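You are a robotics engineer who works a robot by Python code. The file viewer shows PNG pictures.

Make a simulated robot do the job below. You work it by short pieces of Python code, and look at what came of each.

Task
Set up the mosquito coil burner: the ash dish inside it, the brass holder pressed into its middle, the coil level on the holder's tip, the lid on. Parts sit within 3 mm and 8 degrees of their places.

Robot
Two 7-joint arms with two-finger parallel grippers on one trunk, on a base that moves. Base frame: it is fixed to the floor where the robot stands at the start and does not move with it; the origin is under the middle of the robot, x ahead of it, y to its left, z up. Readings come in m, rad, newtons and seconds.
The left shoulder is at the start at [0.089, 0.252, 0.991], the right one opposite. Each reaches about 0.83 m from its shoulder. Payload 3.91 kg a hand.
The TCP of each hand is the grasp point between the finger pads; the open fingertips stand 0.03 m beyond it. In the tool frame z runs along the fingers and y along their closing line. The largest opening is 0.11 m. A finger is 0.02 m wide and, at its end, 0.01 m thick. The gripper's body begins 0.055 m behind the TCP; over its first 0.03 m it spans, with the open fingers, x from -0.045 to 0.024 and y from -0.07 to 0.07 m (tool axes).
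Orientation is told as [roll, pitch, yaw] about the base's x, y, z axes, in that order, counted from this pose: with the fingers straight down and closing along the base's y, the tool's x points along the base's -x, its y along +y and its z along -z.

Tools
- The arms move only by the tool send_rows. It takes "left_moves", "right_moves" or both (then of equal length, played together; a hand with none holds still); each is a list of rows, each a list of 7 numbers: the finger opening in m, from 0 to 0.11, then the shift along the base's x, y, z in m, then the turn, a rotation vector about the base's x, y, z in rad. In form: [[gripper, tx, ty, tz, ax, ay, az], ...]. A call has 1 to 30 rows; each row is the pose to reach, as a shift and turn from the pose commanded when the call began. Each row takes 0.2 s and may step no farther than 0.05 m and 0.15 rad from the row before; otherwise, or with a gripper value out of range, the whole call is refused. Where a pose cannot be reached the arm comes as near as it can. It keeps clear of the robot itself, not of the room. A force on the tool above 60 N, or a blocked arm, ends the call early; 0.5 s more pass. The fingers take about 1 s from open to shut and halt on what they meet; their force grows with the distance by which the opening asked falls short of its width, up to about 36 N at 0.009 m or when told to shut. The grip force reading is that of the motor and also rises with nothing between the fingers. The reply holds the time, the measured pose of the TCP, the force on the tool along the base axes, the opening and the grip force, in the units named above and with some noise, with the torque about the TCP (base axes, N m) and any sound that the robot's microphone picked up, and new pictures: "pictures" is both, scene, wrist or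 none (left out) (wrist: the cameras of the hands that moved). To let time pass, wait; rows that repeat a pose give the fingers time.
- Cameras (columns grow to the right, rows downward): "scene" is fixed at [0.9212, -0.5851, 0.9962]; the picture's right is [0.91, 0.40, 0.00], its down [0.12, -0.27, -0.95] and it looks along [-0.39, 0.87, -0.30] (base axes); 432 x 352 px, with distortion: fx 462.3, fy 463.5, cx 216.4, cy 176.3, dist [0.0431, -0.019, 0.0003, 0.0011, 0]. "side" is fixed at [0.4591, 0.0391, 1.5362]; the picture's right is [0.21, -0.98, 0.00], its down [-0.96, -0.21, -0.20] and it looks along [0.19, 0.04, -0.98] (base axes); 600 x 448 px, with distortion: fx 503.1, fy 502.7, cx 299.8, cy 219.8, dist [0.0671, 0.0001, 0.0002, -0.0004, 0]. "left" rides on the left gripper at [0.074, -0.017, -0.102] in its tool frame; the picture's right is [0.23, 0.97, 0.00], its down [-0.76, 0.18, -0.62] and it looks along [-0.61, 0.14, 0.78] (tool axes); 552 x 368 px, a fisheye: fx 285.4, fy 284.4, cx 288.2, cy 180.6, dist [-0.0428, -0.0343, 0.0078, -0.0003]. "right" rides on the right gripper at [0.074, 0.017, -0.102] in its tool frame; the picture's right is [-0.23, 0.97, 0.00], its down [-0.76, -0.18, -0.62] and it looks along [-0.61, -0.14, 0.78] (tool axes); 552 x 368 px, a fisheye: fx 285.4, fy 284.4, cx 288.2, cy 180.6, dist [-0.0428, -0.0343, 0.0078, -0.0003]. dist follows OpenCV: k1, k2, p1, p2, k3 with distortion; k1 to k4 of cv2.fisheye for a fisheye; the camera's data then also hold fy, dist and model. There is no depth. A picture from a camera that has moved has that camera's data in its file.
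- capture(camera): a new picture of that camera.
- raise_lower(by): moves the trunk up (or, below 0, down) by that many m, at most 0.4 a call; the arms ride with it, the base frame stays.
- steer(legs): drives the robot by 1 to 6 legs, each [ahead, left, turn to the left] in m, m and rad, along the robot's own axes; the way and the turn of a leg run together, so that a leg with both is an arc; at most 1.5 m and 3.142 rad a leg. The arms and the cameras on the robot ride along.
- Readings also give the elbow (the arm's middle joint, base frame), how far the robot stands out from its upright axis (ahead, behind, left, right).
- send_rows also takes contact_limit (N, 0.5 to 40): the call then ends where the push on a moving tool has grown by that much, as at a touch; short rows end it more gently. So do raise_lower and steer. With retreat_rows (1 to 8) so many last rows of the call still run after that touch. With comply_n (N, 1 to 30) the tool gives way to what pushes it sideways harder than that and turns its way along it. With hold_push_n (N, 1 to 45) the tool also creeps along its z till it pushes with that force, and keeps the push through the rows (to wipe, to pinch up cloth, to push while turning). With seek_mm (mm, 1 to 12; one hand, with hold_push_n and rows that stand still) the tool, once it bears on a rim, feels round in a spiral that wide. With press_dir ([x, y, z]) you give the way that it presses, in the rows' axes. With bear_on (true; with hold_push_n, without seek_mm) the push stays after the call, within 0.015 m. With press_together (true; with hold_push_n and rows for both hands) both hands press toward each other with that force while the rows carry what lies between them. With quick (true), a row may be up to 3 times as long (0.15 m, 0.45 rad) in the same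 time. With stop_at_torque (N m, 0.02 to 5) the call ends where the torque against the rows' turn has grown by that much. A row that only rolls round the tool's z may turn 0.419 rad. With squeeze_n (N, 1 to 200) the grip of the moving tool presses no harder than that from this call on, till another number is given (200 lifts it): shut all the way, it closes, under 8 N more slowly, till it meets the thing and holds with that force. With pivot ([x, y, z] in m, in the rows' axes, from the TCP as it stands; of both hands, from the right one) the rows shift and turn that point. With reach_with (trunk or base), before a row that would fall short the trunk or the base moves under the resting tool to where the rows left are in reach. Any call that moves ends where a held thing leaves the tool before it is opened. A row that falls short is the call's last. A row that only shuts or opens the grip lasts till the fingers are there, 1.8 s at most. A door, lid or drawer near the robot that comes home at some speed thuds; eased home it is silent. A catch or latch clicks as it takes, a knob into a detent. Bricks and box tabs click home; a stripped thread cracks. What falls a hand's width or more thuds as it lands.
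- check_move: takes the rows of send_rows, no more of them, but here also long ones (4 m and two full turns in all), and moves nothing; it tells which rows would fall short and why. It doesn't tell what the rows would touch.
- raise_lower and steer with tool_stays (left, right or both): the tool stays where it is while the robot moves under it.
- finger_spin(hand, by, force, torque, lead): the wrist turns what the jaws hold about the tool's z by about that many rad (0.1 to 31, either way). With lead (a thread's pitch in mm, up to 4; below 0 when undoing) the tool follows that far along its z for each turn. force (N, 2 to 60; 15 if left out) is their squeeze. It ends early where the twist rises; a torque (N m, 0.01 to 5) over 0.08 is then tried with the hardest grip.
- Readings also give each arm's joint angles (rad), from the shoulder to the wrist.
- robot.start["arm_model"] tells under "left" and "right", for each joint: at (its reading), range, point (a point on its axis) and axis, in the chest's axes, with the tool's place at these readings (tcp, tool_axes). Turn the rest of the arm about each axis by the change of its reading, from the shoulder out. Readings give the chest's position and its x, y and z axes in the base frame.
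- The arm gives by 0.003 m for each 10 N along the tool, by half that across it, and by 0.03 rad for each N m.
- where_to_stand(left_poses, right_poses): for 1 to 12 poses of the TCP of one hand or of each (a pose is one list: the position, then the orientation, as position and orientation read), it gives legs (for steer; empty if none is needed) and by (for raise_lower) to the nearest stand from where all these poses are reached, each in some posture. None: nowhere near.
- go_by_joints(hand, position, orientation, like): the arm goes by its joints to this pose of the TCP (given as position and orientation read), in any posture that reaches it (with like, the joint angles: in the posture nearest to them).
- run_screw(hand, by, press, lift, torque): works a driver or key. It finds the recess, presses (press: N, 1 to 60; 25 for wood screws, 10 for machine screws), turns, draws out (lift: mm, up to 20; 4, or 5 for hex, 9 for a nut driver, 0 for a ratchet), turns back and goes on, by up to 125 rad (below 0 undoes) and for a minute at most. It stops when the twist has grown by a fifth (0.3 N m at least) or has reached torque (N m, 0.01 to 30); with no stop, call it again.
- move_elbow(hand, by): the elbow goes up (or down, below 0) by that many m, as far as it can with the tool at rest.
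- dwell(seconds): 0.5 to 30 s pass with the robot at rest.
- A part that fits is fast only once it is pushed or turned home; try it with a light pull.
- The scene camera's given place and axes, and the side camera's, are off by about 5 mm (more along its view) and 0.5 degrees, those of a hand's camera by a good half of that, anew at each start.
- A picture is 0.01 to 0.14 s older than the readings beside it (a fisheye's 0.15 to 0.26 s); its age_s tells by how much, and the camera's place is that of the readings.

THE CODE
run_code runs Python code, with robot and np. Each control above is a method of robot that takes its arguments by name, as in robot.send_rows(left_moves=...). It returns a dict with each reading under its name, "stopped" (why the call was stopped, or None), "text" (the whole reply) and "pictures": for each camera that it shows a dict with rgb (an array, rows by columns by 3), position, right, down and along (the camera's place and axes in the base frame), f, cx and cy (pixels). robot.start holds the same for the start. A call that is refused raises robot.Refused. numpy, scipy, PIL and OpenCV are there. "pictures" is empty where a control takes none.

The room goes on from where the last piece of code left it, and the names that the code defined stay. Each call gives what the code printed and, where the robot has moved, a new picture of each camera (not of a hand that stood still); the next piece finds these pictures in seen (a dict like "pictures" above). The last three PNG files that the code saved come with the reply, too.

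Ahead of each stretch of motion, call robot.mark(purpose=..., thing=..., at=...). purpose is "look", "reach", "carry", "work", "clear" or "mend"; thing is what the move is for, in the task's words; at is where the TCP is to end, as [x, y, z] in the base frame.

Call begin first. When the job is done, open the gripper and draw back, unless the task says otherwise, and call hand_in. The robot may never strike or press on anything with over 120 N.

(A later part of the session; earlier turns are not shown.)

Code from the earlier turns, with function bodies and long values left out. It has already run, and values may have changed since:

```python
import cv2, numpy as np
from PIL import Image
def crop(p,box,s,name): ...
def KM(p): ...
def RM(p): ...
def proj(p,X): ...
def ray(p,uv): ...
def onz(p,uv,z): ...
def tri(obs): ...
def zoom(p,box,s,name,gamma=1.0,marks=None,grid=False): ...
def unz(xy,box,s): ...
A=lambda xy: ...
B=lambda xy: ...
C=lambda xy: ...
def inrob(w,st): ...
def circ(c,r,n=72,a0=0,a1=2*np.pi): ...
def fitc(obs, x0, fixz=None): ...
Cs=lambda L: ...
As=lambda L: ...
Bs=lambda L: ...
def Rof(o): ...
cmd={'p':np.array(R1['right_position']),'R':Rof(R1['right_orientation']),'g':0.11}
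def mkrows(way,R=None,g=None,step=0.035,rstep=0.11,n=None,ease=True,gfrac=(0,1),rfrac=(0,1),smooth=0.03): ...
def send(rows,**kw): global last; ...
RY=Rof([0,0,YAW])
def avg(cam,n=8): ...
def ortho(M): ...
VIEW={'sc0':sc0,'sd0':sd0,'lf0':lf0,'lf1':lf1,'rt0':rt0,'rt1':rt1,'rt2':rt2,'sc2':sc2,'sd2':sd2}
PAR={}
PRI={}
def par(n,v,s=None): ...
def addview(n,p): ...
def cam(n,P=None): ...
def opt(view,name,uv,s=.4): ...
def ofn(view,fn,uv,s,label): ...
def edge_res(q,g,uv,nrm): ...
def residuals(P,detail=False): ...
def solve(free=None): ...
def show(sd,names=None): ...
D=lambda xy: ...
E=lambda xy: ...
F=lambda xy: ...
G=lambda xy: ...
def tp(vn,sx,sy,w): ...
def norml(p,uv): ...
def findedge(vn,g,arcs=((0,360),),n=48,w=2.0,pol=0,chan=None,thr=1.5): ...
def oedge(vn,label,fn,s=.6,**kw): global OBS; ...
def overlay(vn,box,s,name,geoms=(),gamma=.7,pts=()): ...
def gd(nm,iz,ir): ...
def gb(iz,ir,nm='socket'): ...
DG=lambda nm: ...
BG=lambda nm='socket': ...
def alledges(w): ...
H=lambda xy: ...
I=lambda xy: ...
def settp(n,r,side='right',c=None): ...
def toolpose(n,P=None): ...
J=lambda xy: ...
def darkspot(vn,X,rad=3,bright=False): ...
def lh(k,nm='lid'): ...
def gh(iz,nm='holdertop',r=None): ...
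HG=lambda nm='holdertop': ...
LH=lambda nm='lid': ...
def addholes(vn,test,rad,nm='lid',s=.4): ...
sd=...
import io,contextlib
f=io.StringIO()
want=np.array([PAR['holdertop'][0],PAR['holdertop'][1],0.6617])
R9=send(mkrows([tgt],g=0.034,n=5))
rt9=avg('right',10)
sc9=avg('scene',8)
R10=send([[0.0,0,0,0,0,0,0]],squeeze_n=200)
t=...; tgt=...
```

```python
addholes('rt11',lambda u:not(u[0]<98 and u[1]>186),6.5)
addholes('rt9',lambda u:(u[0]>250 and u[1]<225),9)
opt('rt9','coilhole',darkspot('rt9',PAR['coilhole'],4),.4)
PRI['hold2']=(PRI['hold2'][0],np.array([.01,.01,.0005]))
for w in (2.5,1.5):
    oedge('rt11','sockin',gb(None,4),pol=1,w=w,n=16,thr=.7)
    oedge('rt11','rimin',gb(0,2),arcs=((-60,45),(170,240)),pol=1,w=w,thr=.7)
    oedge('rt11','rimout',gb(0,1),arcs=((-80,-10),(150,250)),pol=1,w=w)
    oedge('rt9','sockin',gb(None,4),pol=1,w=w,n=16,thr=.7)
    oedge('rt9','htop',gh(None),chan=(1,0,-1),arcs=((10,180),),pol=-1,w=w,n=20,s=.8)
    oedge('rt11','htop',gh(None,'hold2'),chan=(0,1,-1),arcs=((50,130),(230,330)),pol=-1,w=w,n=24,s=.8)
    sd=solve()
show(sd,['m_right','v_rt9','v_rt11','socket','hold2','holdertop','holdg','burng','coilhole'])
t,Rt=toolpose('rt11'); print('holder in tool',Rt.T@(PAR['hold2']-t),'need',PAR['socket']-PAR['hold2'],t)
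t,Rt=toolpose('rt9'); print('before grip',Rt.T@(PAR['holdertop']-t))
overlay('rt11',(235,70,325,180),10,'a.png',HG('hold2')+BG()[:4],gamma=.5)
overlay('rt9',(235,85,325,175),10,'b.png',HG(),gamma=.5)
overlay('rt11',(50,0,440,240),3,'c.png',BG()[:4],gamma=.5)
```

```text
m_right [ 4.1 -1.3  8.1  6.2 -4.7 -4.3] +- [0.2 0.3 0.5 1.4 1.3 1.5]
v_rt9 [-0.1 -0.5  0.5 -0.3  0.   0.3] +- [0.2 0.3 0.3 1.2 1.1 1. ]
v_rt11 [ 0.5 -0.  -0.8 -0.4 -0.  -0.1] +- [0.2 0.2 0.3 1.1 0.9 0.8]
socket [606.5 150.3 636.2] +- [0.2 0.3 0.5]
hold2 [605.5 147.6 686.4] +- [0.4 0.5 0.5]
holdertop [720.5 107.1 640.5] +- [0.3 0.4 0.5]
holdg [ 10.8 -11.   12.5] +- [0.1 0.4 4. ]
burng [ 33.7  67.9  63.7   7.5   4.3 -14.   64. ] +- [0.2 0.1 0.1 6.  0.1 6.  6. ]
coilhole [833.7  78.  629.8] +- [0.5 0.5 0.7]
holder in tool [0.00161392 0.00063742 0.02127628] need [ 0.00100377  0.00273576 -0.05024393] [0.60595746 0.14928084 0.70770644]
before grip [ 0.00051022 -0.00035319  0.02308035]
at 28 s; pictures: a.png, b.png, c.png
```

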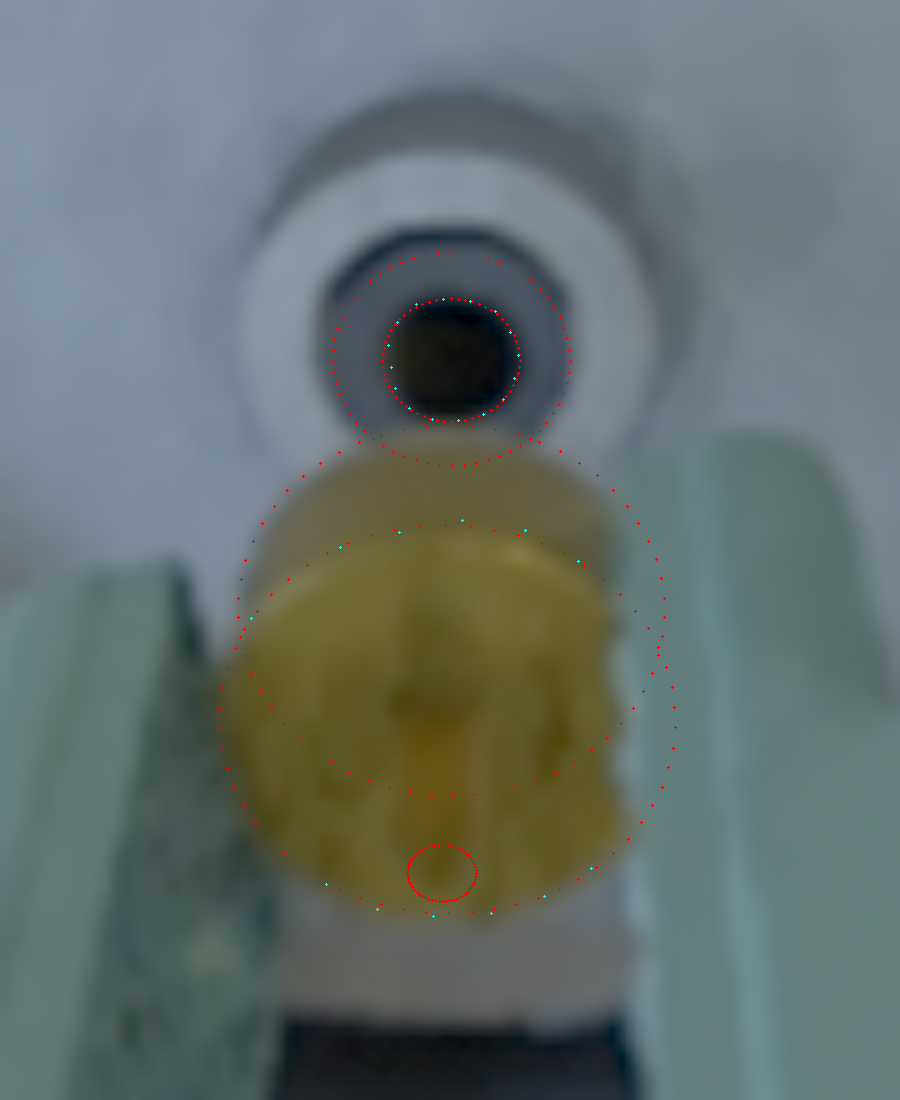

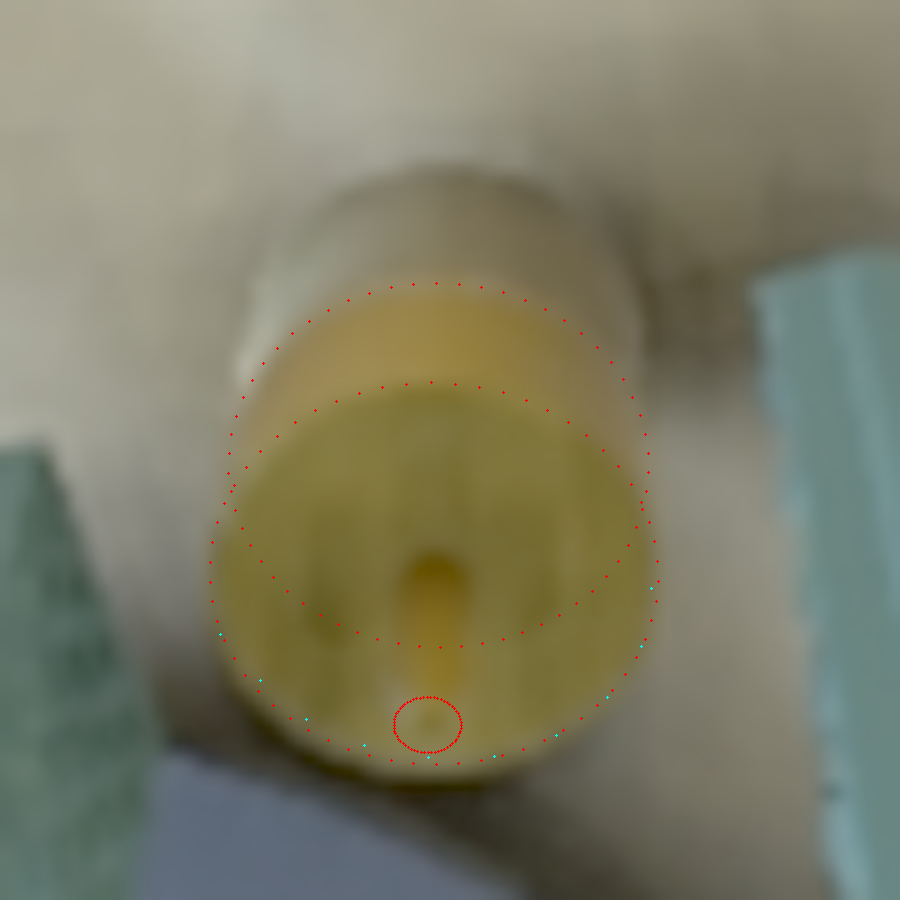

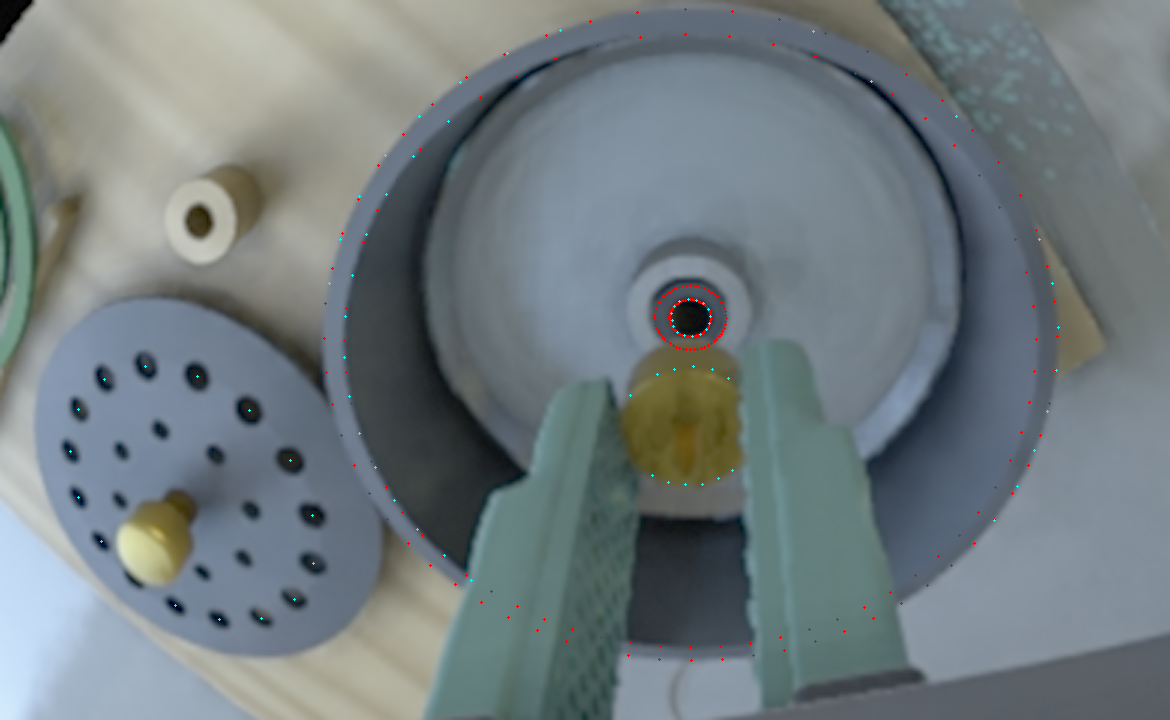

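```python
tgt=[0.6056,0.1503,0.669]
robot.mark(purpose="carry",thing="brass holder",at=[0.6065,0.1507,0.671])
R12=send(mkrows([[tgt[0],tgt[1],0.698],tgt],n=10,ease=False,smooth=0.004),contact_limit=5)
rt12=avg('right',10); addview('rt12',rt12); settp('rt12',R12)
t,Rt=toolpose('rt12'); par('hold3',t+Rt@np.array([0.0005,0,0.0231]))
overlay('rt12',(225,80,335,190),9,'a.png',HG('hold3')+BG()[:4],gamma=.5)
```

```text
time_s: 31.1
right_position: [0.6065, 0.151, 0.6745]
right_orientation: [0.002, 0.001, 1.704]
right_ft_force: [-0.4, -0.3, -1.8]
right_ft_torque: [-0.02, 0.02, 0.01]
right_gripper_width: 0.0203
right_grip_force: 36.6
right_joint angles: [1.831, 0.52, -1.443, 1.667, 1.248, -1.541, -0.108]
right_elbow: [0.5853, -0.1543, 0.8839]
right joints allow a turn about the tool's z of: [3.316, -2.967]
chest position: [0.1415, 0.0576, 1.0019]
stops so far: 1
stopped in row 10 (right hand): the force on the tool changed by as much as was asked; the commanded pose now lies on the row's line, as far along as the tool got
cmd [0.6065 0.151  0.6745] [2.000e-03 1.000e-03 1.704e+00]
at 31 s; pictures: scene, right, side, a.png
```

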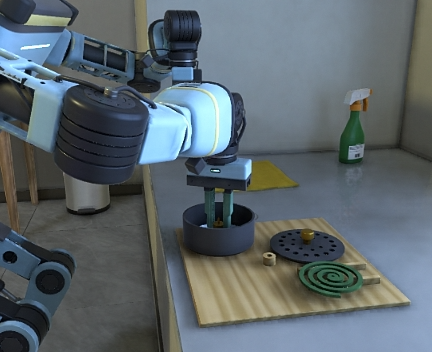

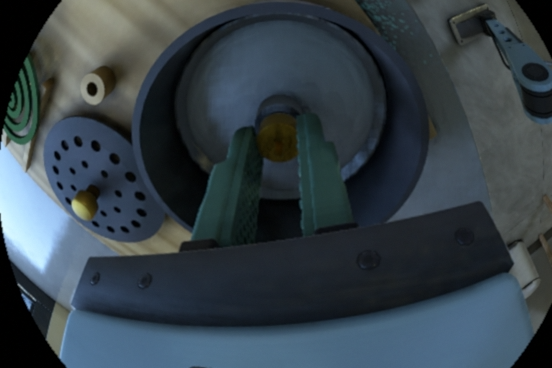

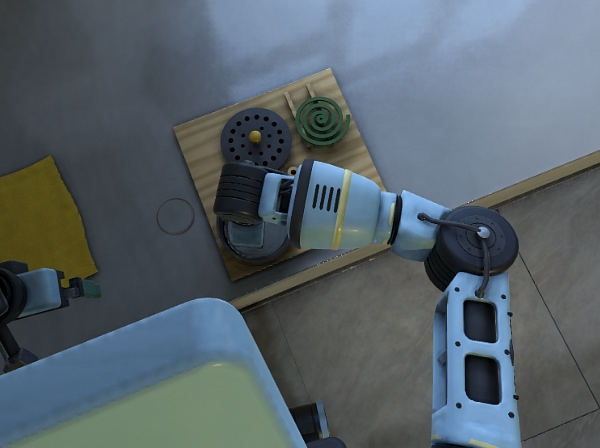

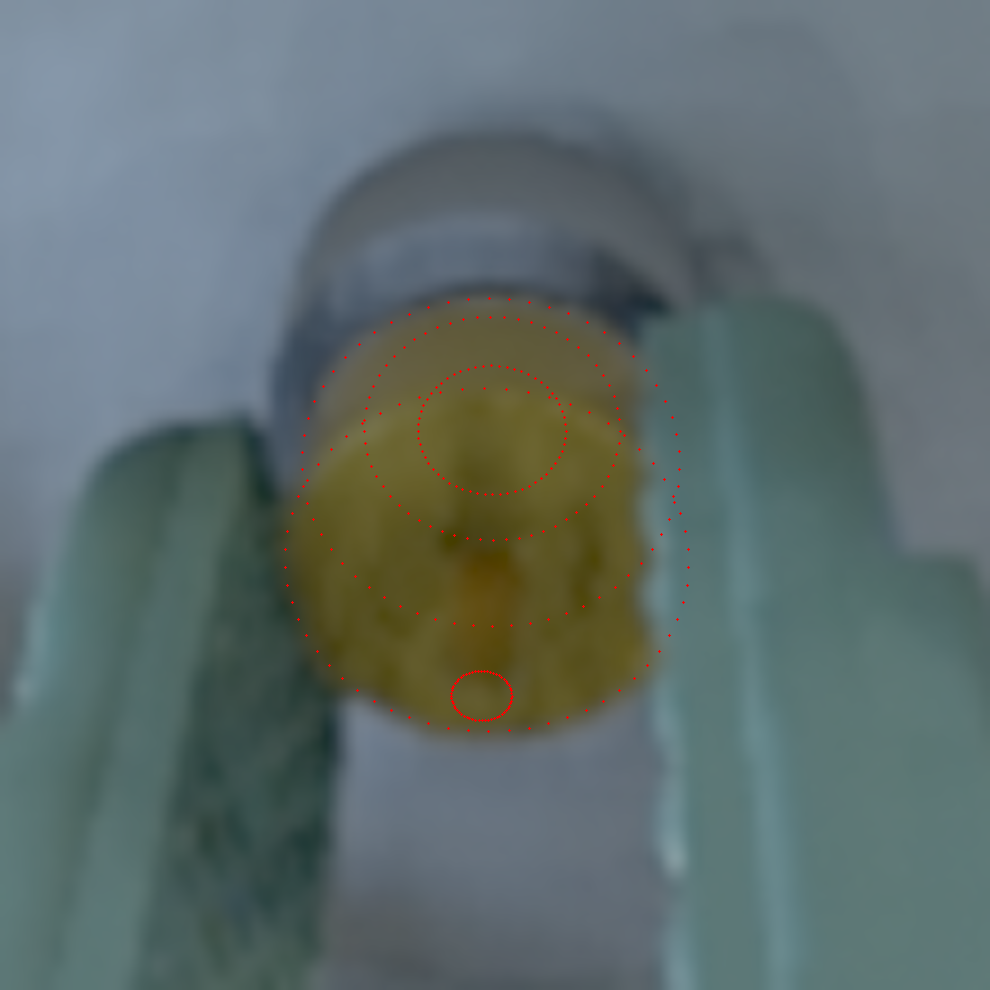

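```python
cmd['p']=np.array([0.6056,0.1503,0.6745]); cmd['R']=RY.copy()
robot.mark(purpose="work",thing="brass holder",at=[0.6065,0.1510,0.6705])
R13=send([[0.0,0,0,0,0,0,0]]*7,hold_push_n=25)
rt13=avg('right',10); addview('rt13',rt13); settp('rt13',R13)
t,Rt=toolpose('rt13'); par('hold4',t+Rt@np.array([0.0005,0,0.0231]))
overlay('rt13',(225,80,335,190),9,'a.png',HG('hold4')+BG()[:4],gamma=.5)
```

```text
time_s: 32.8
right_position: [0.6052, 0.1511, 0.668]
right_orientation: [0.001, 0.0, 1.702]
right_ft_force: [-2.8, -5.7, 20.4]
right_mean force: [-1.58, -4.16, 16.02]
right_ft_torque: [-0.18, 0.05, -0.12]
right_gripper_width: 0.0203
right_grip_force: 36.2
right_joint angles: [1.817, 0.513, -1.445, 1.649, 1.234, -1.531, -0.115]
right_elbow: [0.5849, -0.1558, 0.8793]
right joints allow a turn about the tool's z of: [3.491, -2.967]
chest position: [0.1412, 0.0577, 1.0037]
heard: snap
stops so far: 1
cmd [0.6052 0.1511 0.668 ] [1.000e-03 0.000e+00 1.702e+00]
at 33 s; pictures: scene, right, side, a.png
```

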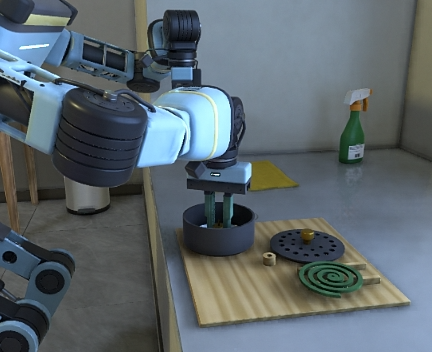

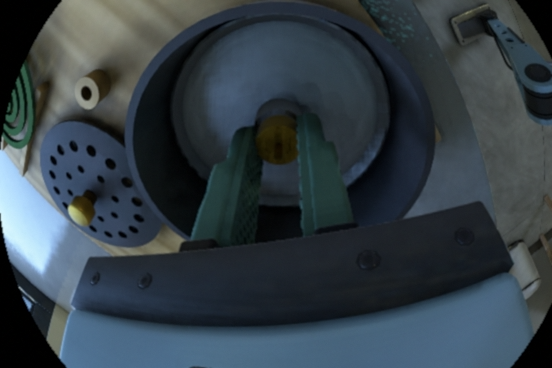

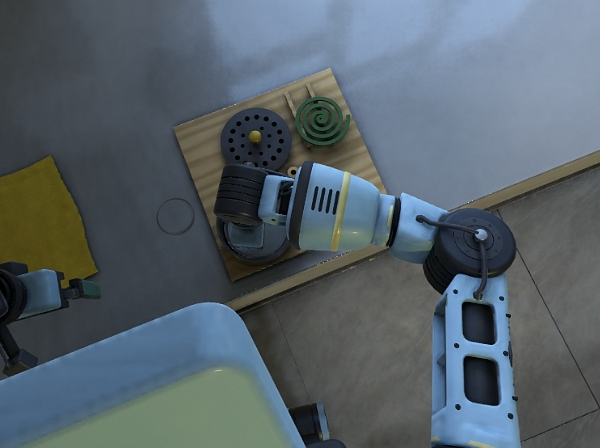

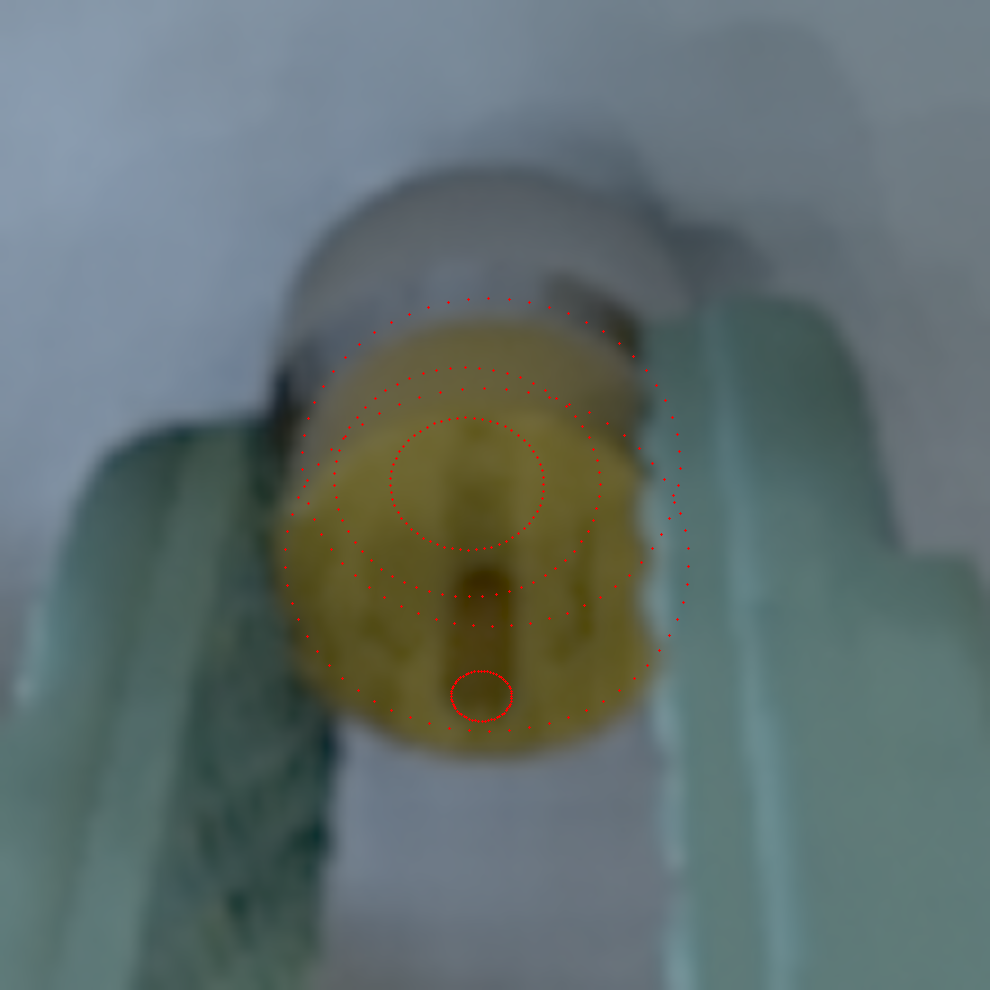

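```python
robot.mark(purpose="work",thing="brass holder",at=[0.6057,0.1511,0.670])
R14=send([[0.0,0,0,0.001,0,0,0],[0.0,0,0,0.002,0,0,0],[0.0,0,0,0.002,0,0,0],[0.0,0,0,0.002,0,0,0]])
rt14=avg('right',8); addview('rt14',rt14); settp('rt14',R14)
overlay('rt14',(100,0,460,240),3,'a.png',BG()[:4],gamma=.5)
```

```text
time_s: 33.6
right_position: [0.6058, 0.1508, 0.6655]
right_orientation: [0.001, 0.0, 1.702]
right_ft_force: [-2.2, -3.8, 14.9]
right_mean force: [-1.43, -4.6, 14.34]
right_ft_torque: [-0.11, 0.05, -0.05]
right_gripper_width: 0.0201
right_grip_force: 35.9
right_joint angles: [1.815, 0.513, -1.447, 1.649, 1.232, -1.529, -0.113]
right_elbow: [0.5827, -0.1536, 0.8833]
right joints allow a turn about the tool's z of: [3.491, -2.967]
chest position: [0.1417, 0.0579, 1.0036]
stops so far: 1
cmd [0.6052 0.1511 0.67  ] [1.000e-03 0.000e+00 1.702e+00]
at 34 s; pictures: scene, side, a.png
```

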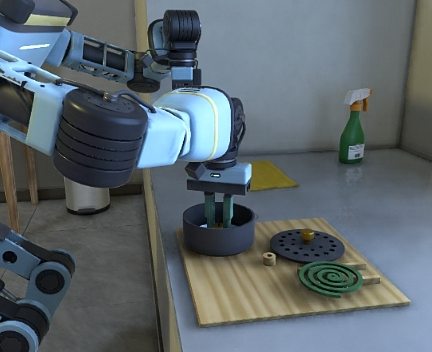

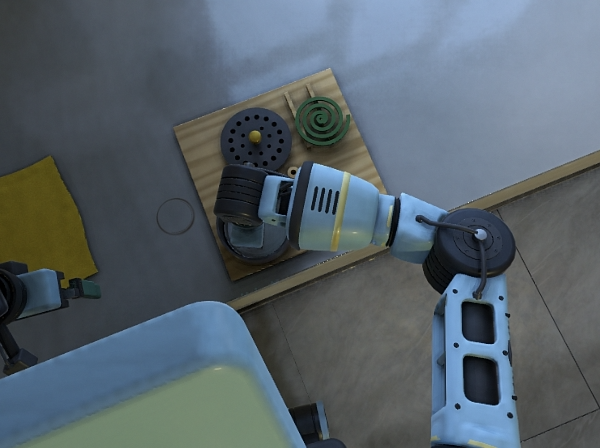

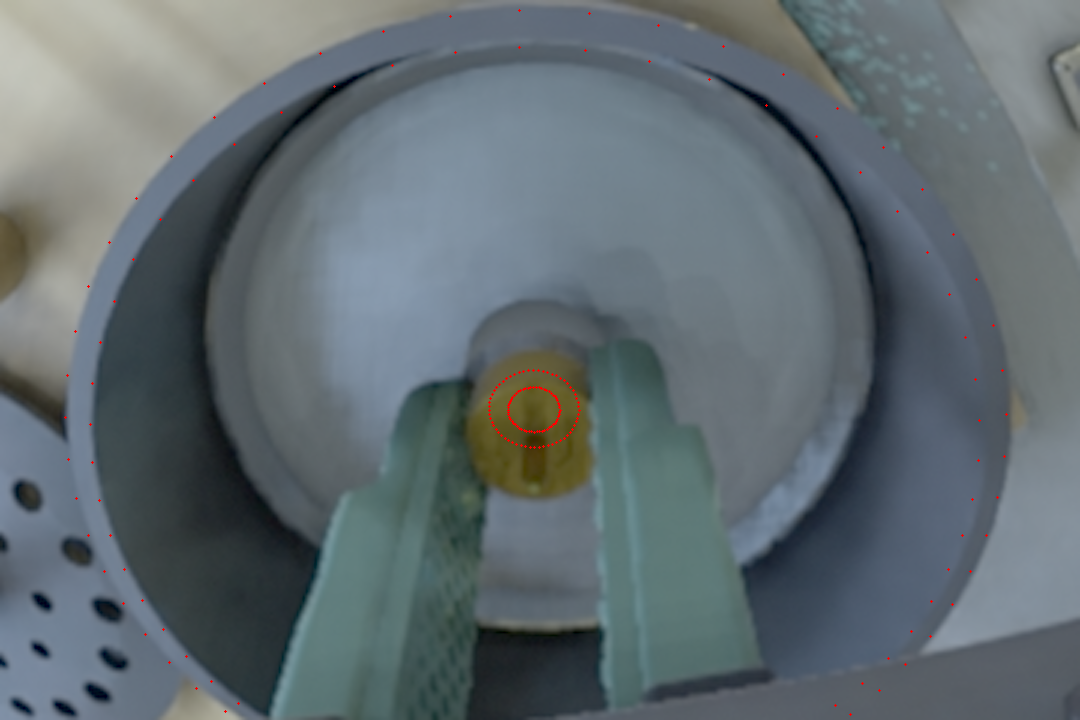

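```python
robot.mark(purpose="work",thing="brass holder",at=[0.606,0.151,0.667])
R15=send([[0.0,0,0,0.003,0,0,0],[0.0,0,0,0.006,0,0,0],[0.0,0,0,0.006,0,0,0],[0.0,0,0,0.006,0,0,0]])
rt15=avg('right',8); addview('rt15',rt15); settp('rt15',R15)
sc15=avg('scene',6); addview('sc15',sc15)
overlay('rt15',(100,0,460,240),3,'a.png',BG()[:4],gamma=.5)
overlay('sc15',(175,185,265,265),10,'b.png',BG()[:2])
```

```text
time_s: 34.5
right_position: [0.6058, 0.1508, 0.6656]
right_orientation: [0.001, 0.0, 1.704]
right_ft_force: [0.1, -1.2, 3.6]
right_mean force: [0.02, -1.78, 3.76]
right_ft_torque: [-0.04, -0.01, -0.05]
right_gripper_width: 0.0201
right_grip_force: 36.0
right_joint angles: [1.815, 0.515, -1.445, 1.653, 1.232, -1.529, -0.113]
right_elbow: [0.5864, -0.1568, 0.8782]
right joints allow a turn about the tool's z of: [3.491, -2.967]
chest position: [0.1404, 0.0601, 1.0022]
stops so far: 1
cmd [0.6052 0.1511 0.676 ] [1.000e-03 0.000e+00 1.702e+00]
at 35 s; pictures: scene, side, a.png, b.png
```

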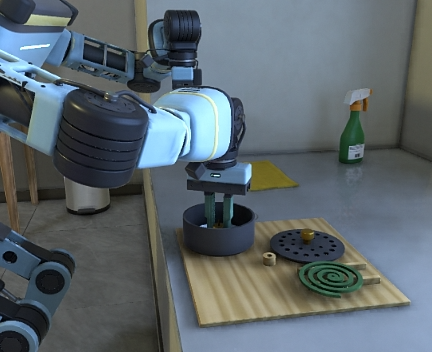

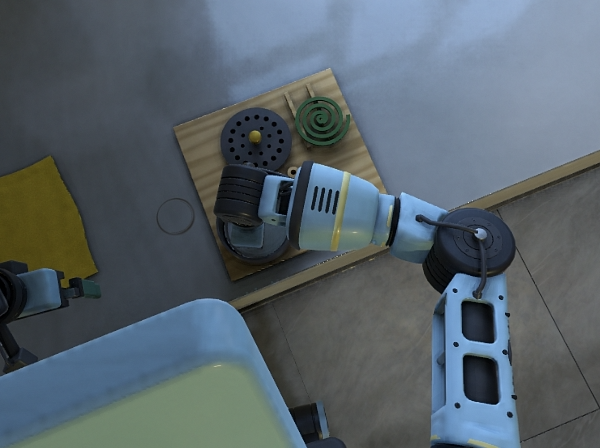

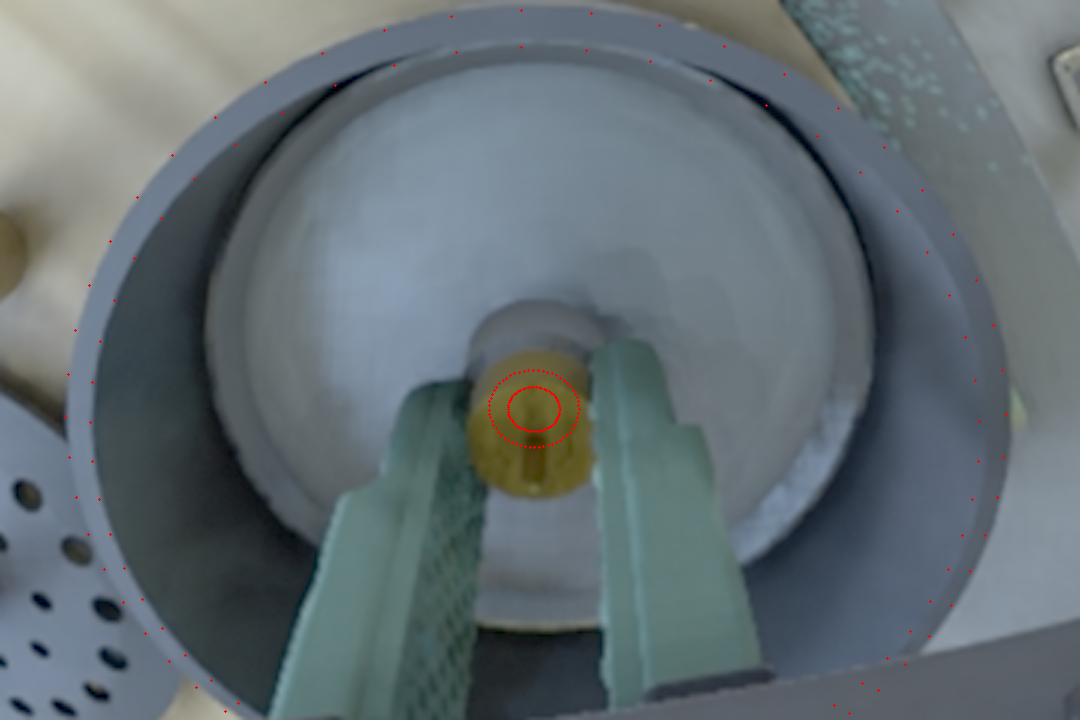

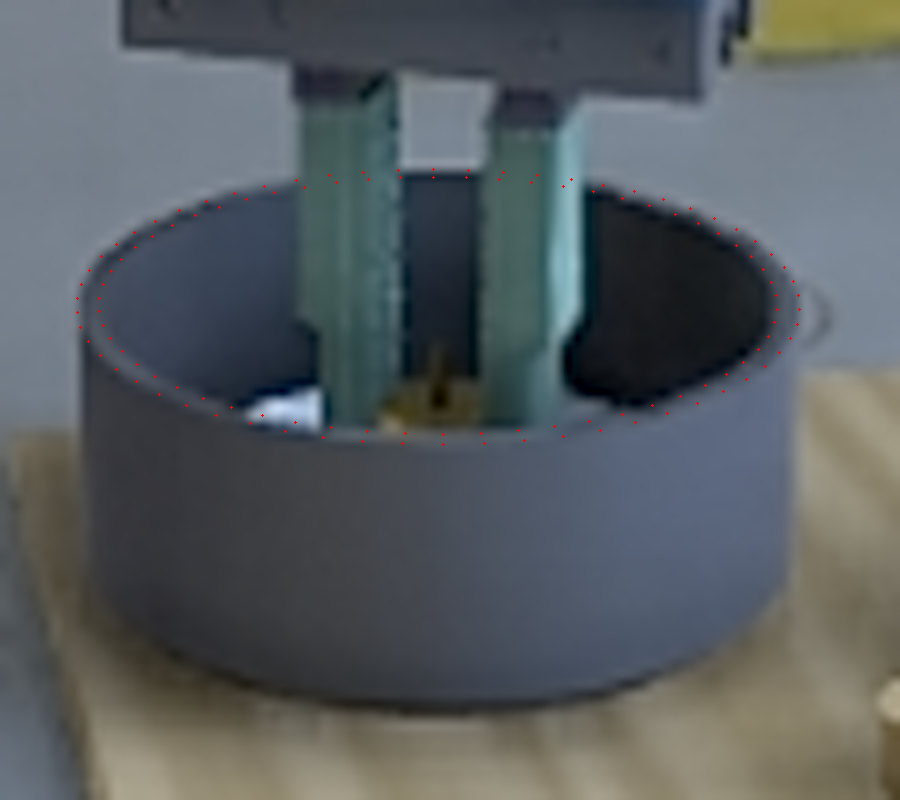

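```python
robot.mark(purpose="work",thing="brass holder",at=[0.606,0.151,0.667])
R16=send([[0.0,0,0,0.0035,0,0,0]]*3)
rt16=avg('right',8); addview('rt16',rt16); settp('rt16',R16)
overlay('rt16',(100,0,460,240),3,'a.png',BG()[:4],gamma=.5)
print(np.abs(rt16['f32']-rt15['f32'])[0:220,130:440].mean())
```

```text
time_s: 35.2
right_position: [0.6059, 0.1508, 0.6656]
right_orientation: [0.002, 0.0, 1.704]
right_ft_force: [-0.4, 0.9, -5.7]
right_mean force: [0.28, 0.48, -4.76]
right_ft_torque: [0.0, 0.0, 0.0]
right_gripper_width: 0.0201
right_grip_force: 36.5
right_joint angles: [1.815, 0.515, -1.445, 1.655, 1.234, -1.531, -0.113]
right_elbow: [0.5864, -0.1568, 0.8782]
right joints allow a turn about the tool's z of: [3.316, -2.967]
chest position: [0.1409, 0.0603, 1.0021]
stops so far: 1
cmd [0.6052 0.1511 0.6795] [1.000e-03 0.000e+00 1.702e+00]
2.5821511485826
at 35 s; pictures: scene, side, a.png
```

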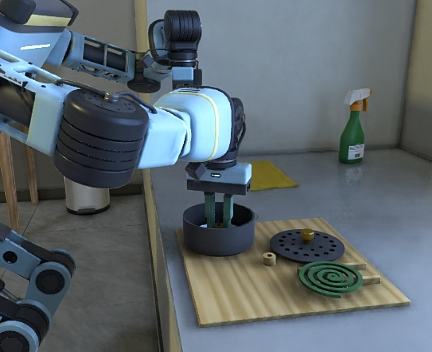

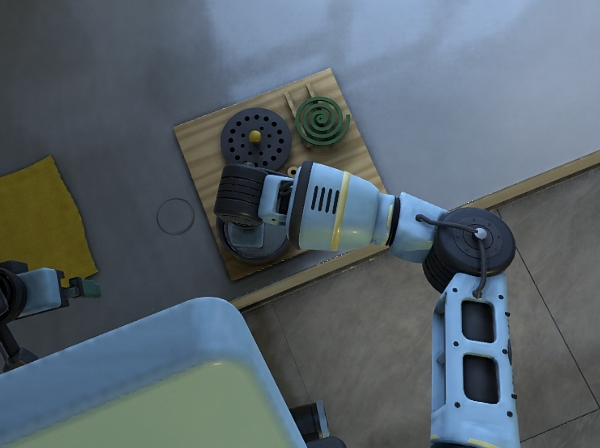

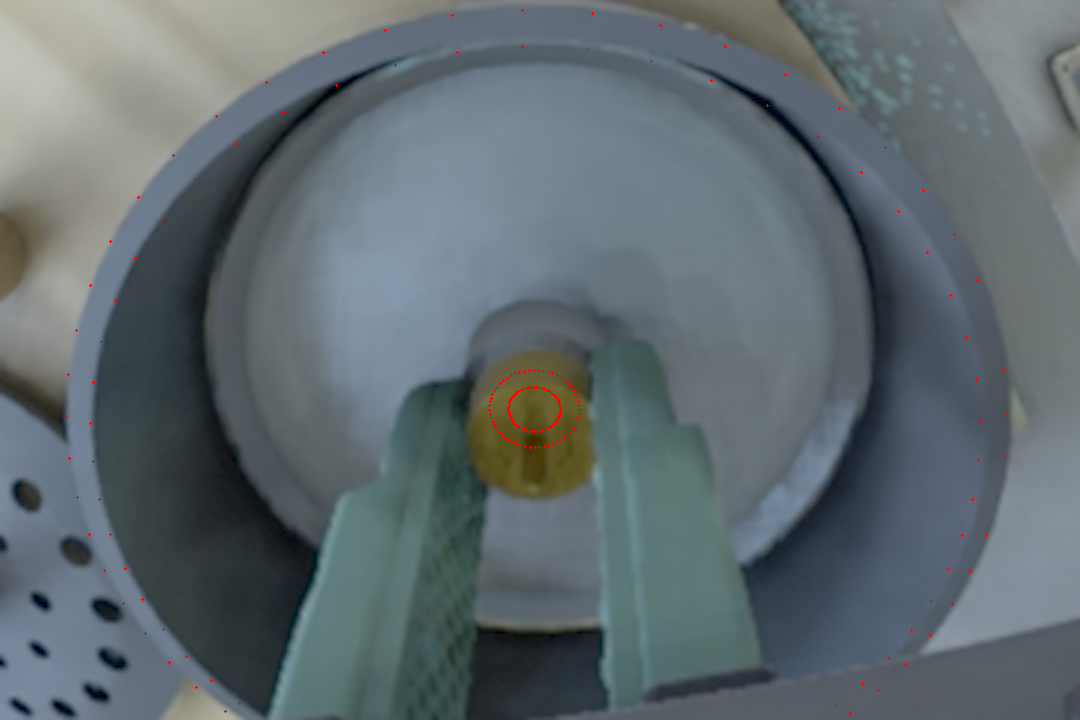

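```python
def topview(vn,c,z,half=0.065,res=0.000125,gamma=.7):
    n=int(2*half/res); g=(np.arange(n)-n/2+.5)*res
    XX,YY=np.meshgrid(c[0]+g,c[1]-g); uv=proj(cam(vn),np.c_[XX.ravel(),YY.ravel(),np.full(n*n,z)])
    a=cv2.remap(VIEW[vn]['f32'].astype(np.float32),uv[:,0].reshape(n,n).astype(np.float32),uv[:,1].reshape(n,n).astype(np.float32),cv2.INTER_CUBIC)
    a=(np.clip(a/255,0,1)**gamma*255).astype(np.uint8).copy()
    for rr in (0.04,0.05): cv2.circle(a,(n//2,n//2),int(rr/res),(255,0,0),1)
    cv2.drawMarker(a,(n//2,n//2),(255,0,0),cv2.MARKER_CROSS,12,1)
    return a
ch=PAR['coilhole']; print(ch)
Image.fromarray(topview('rt9',ch,ch[2],half=.07)).save('a.png')
Image.fromarray(topview('sd0',ch,ch[2],half=.07)).save('b.png')
Image.fromarray(topview('rt8',ch,ch[2],half=.07)).save('c.png')
# finger shape in tool frame from the rt2 picture (front face x=+0.0094)
q=cam('rt2'); t,Rt=toolpose('rt2')
for nm,xy in [('tip in',(689,549)),('tip out',(790,548)),('step in',(843,675)),('step out',(897,677)),('L out',(100,685)),('L step in',(30,835))]:
    v=Rt.T@ray(q,D(xy))[0]; o=Rt.T@(q['position']-t); s=(0.0094-o[0])/v[0]; print(nm,((o+s*v)*1e3).round(1))
```

```text
[0.83369213 0.07795767 0.62980898]
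tip in [ 9.4 26.3 30.1]
tip out [ 9.4 35.6 26.4]
step in [ 9.4 35.3  2. ]
step out [ 9.4 39.4  0.3]
L out [  9.4 -34.4  28.9]
L step in [  9.4 -35.1   3. ]
at 35 s; pictures: a.png, b.png, c.png
```

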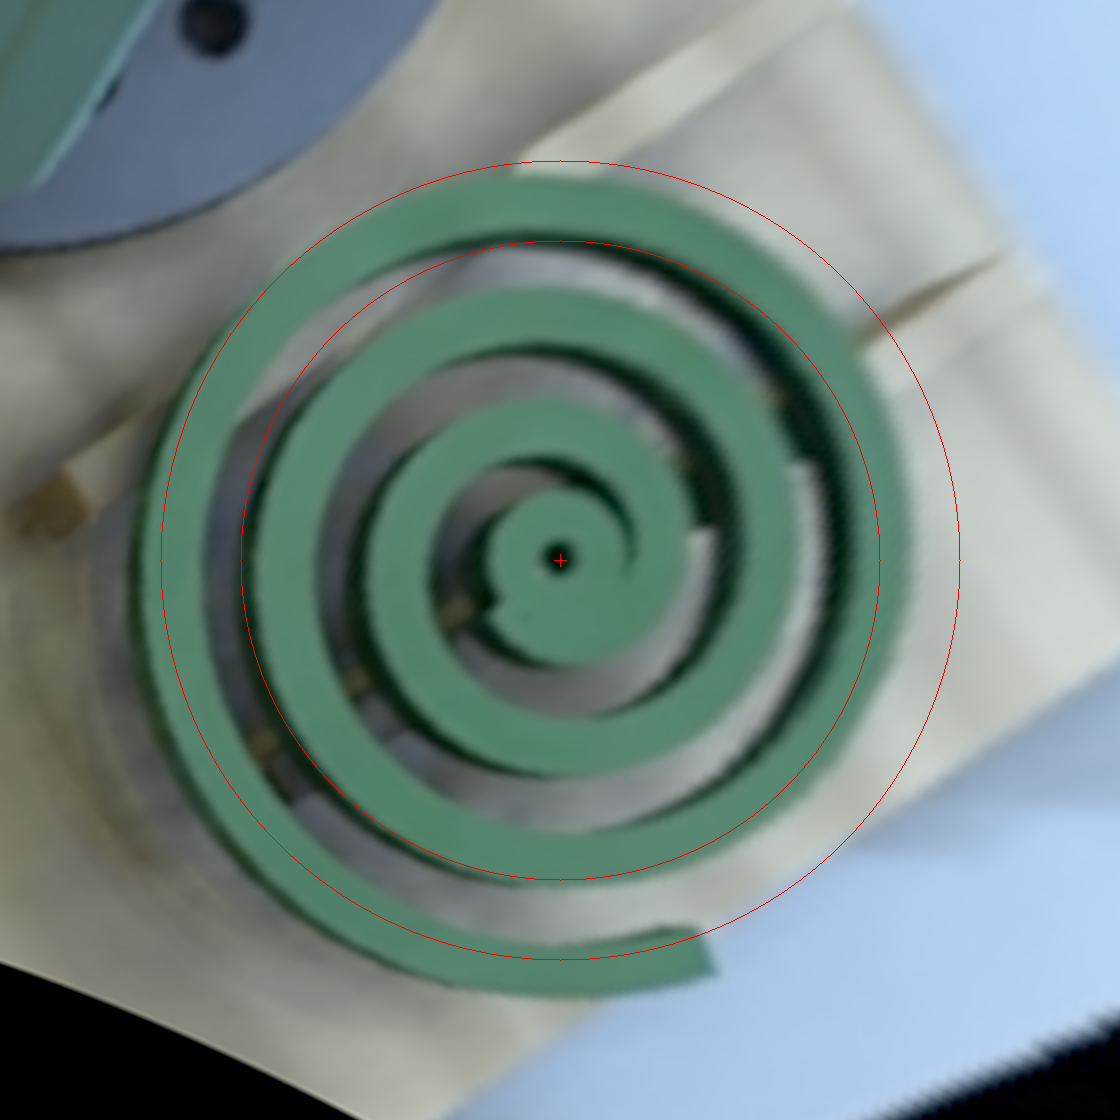

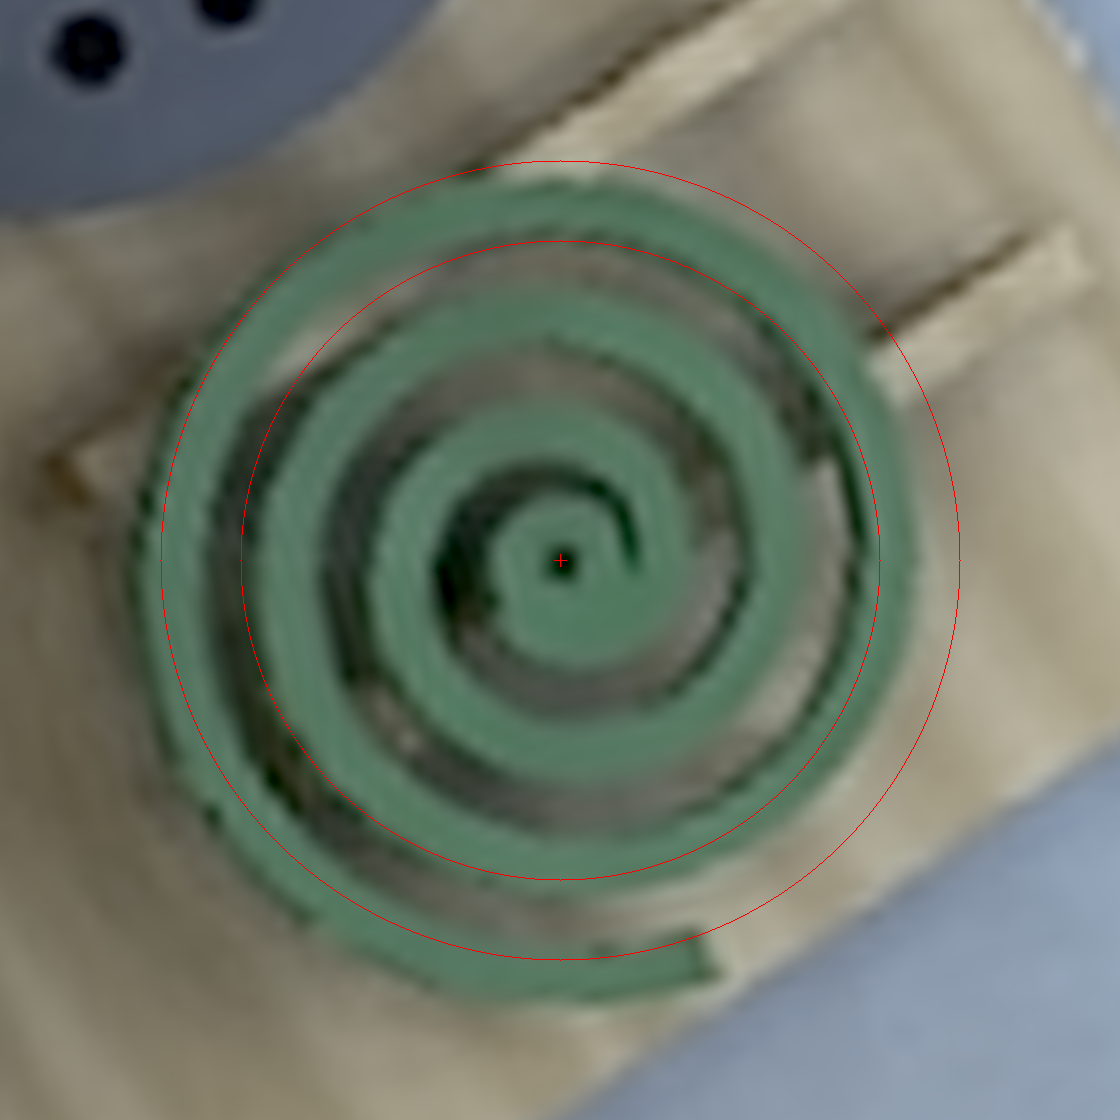

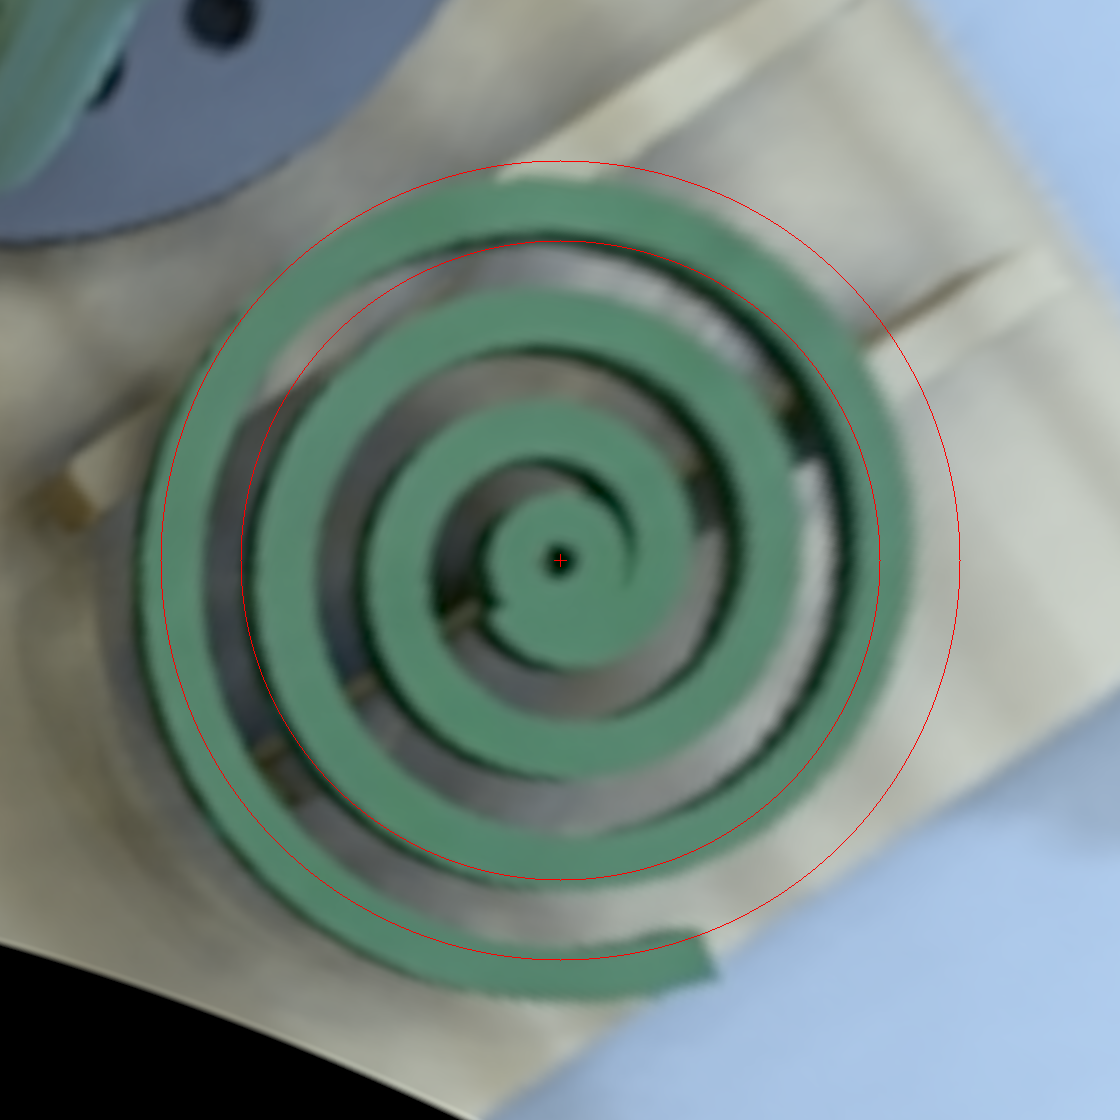

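```python
cmd['p']=np.array([0.6056,0.1503,0.6675]); cmd['R']=RY.copy()
YC=np.radians(44); RC=Rof([0,0,YC]); uy=np.array([-np.sin(YC),np.cos(YC),0])
tgt=np.array([ch[0],ch[1],0.70])+0.0035*uy-np.array([0.0008,0.0003,0])
robot.mark(purpose="clear",thing="brass holder",at=[0.606,0.151,0.6675])
send([[0.036,0,0,0,0,0,0]])
p=cmd['p']
rows=mkrows([[p[0],p[1],0.735],[tgt[0]-0.02,tgt[1]+0.006,0.735],tgt],R=RC,g=0.104,smooth=0.04,step=0.03,gfrac=(0.2,0.9),rfrac=(0.15,0.95))
print(len(rows),robot.check_move(right_moves=rows)['text'])
robot.mark(purpose="reach",thing="coil",at=tgt.tolist())
R17=send(rows)
rt17=avg('right',12); sc17=avg('scene',8); sd17=avg('side',8)
for n,q in (('rt17',rt17),('sc17',sc17),('sd17',sd17)): addview(n,q)
settp('rt17',R17)
overlay('rt17',(100,0,500,260),3,'a.png',pts=LH()+[ch],gamma=.6)
overlay('sd17',(210,150,330,280),8,'b.png',BG()[:4])
```

```text
time_s: 36.2
right_position: [0.606, 0.151, 0.6659]
right_orientation: [0.002, 0.0, 1.704]
right_ft_force: [0.2, -0.2, 0.7]
right_mean force: [0.02, -0.01, -0.18]
right_ft_torque: [-0.02, 0.01, 0.03]
right_gripper_width: 0.0363
right_grip_force: 0.0
right_joint angles: [1.815, 0.515, -1.443, 1.653, 1.232, -1.531, -0.115]
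right_elbow: [0.5847, -0.155, 0.8772]
right joints allow a turn about the tool's z of: [3.491, -2.967]
chest position: [0.1407, 0.0602, 1.0022]
stops so far: 1
cmd [0.6056 0.1503 0.6675] [0.  0.  1.7]
15 every row is in reach
time_s: 39.7
right_position: [0.8316, 0.0806, 0.7002]
right_orientation: [0.005, 0.001, 0.772]
right_ft_force: [-0.1, -0.2, -0.5]
right_ft_torque: [-0.04, -0.03, 0.02]
right_gripper_width: 0.1043
right_grip_force: 0.2
right_joint angles: [1.941, 0.4, -1.279, 0.73, 1.276, -1.513, -0.003]
right_elbow: [0.5912, -0.1123, 0.9155]
right joints allow a turn about the tool's z of: [2.967, -2.967]
chest position: [0.1405, 0.0601, 1.0025]
stops so far: 1
cmd [0.8305 0.0802 0.7   ] [0.    0.    0.768]
at 40 s; pictures: scene, right, side, a.png, b.png
```

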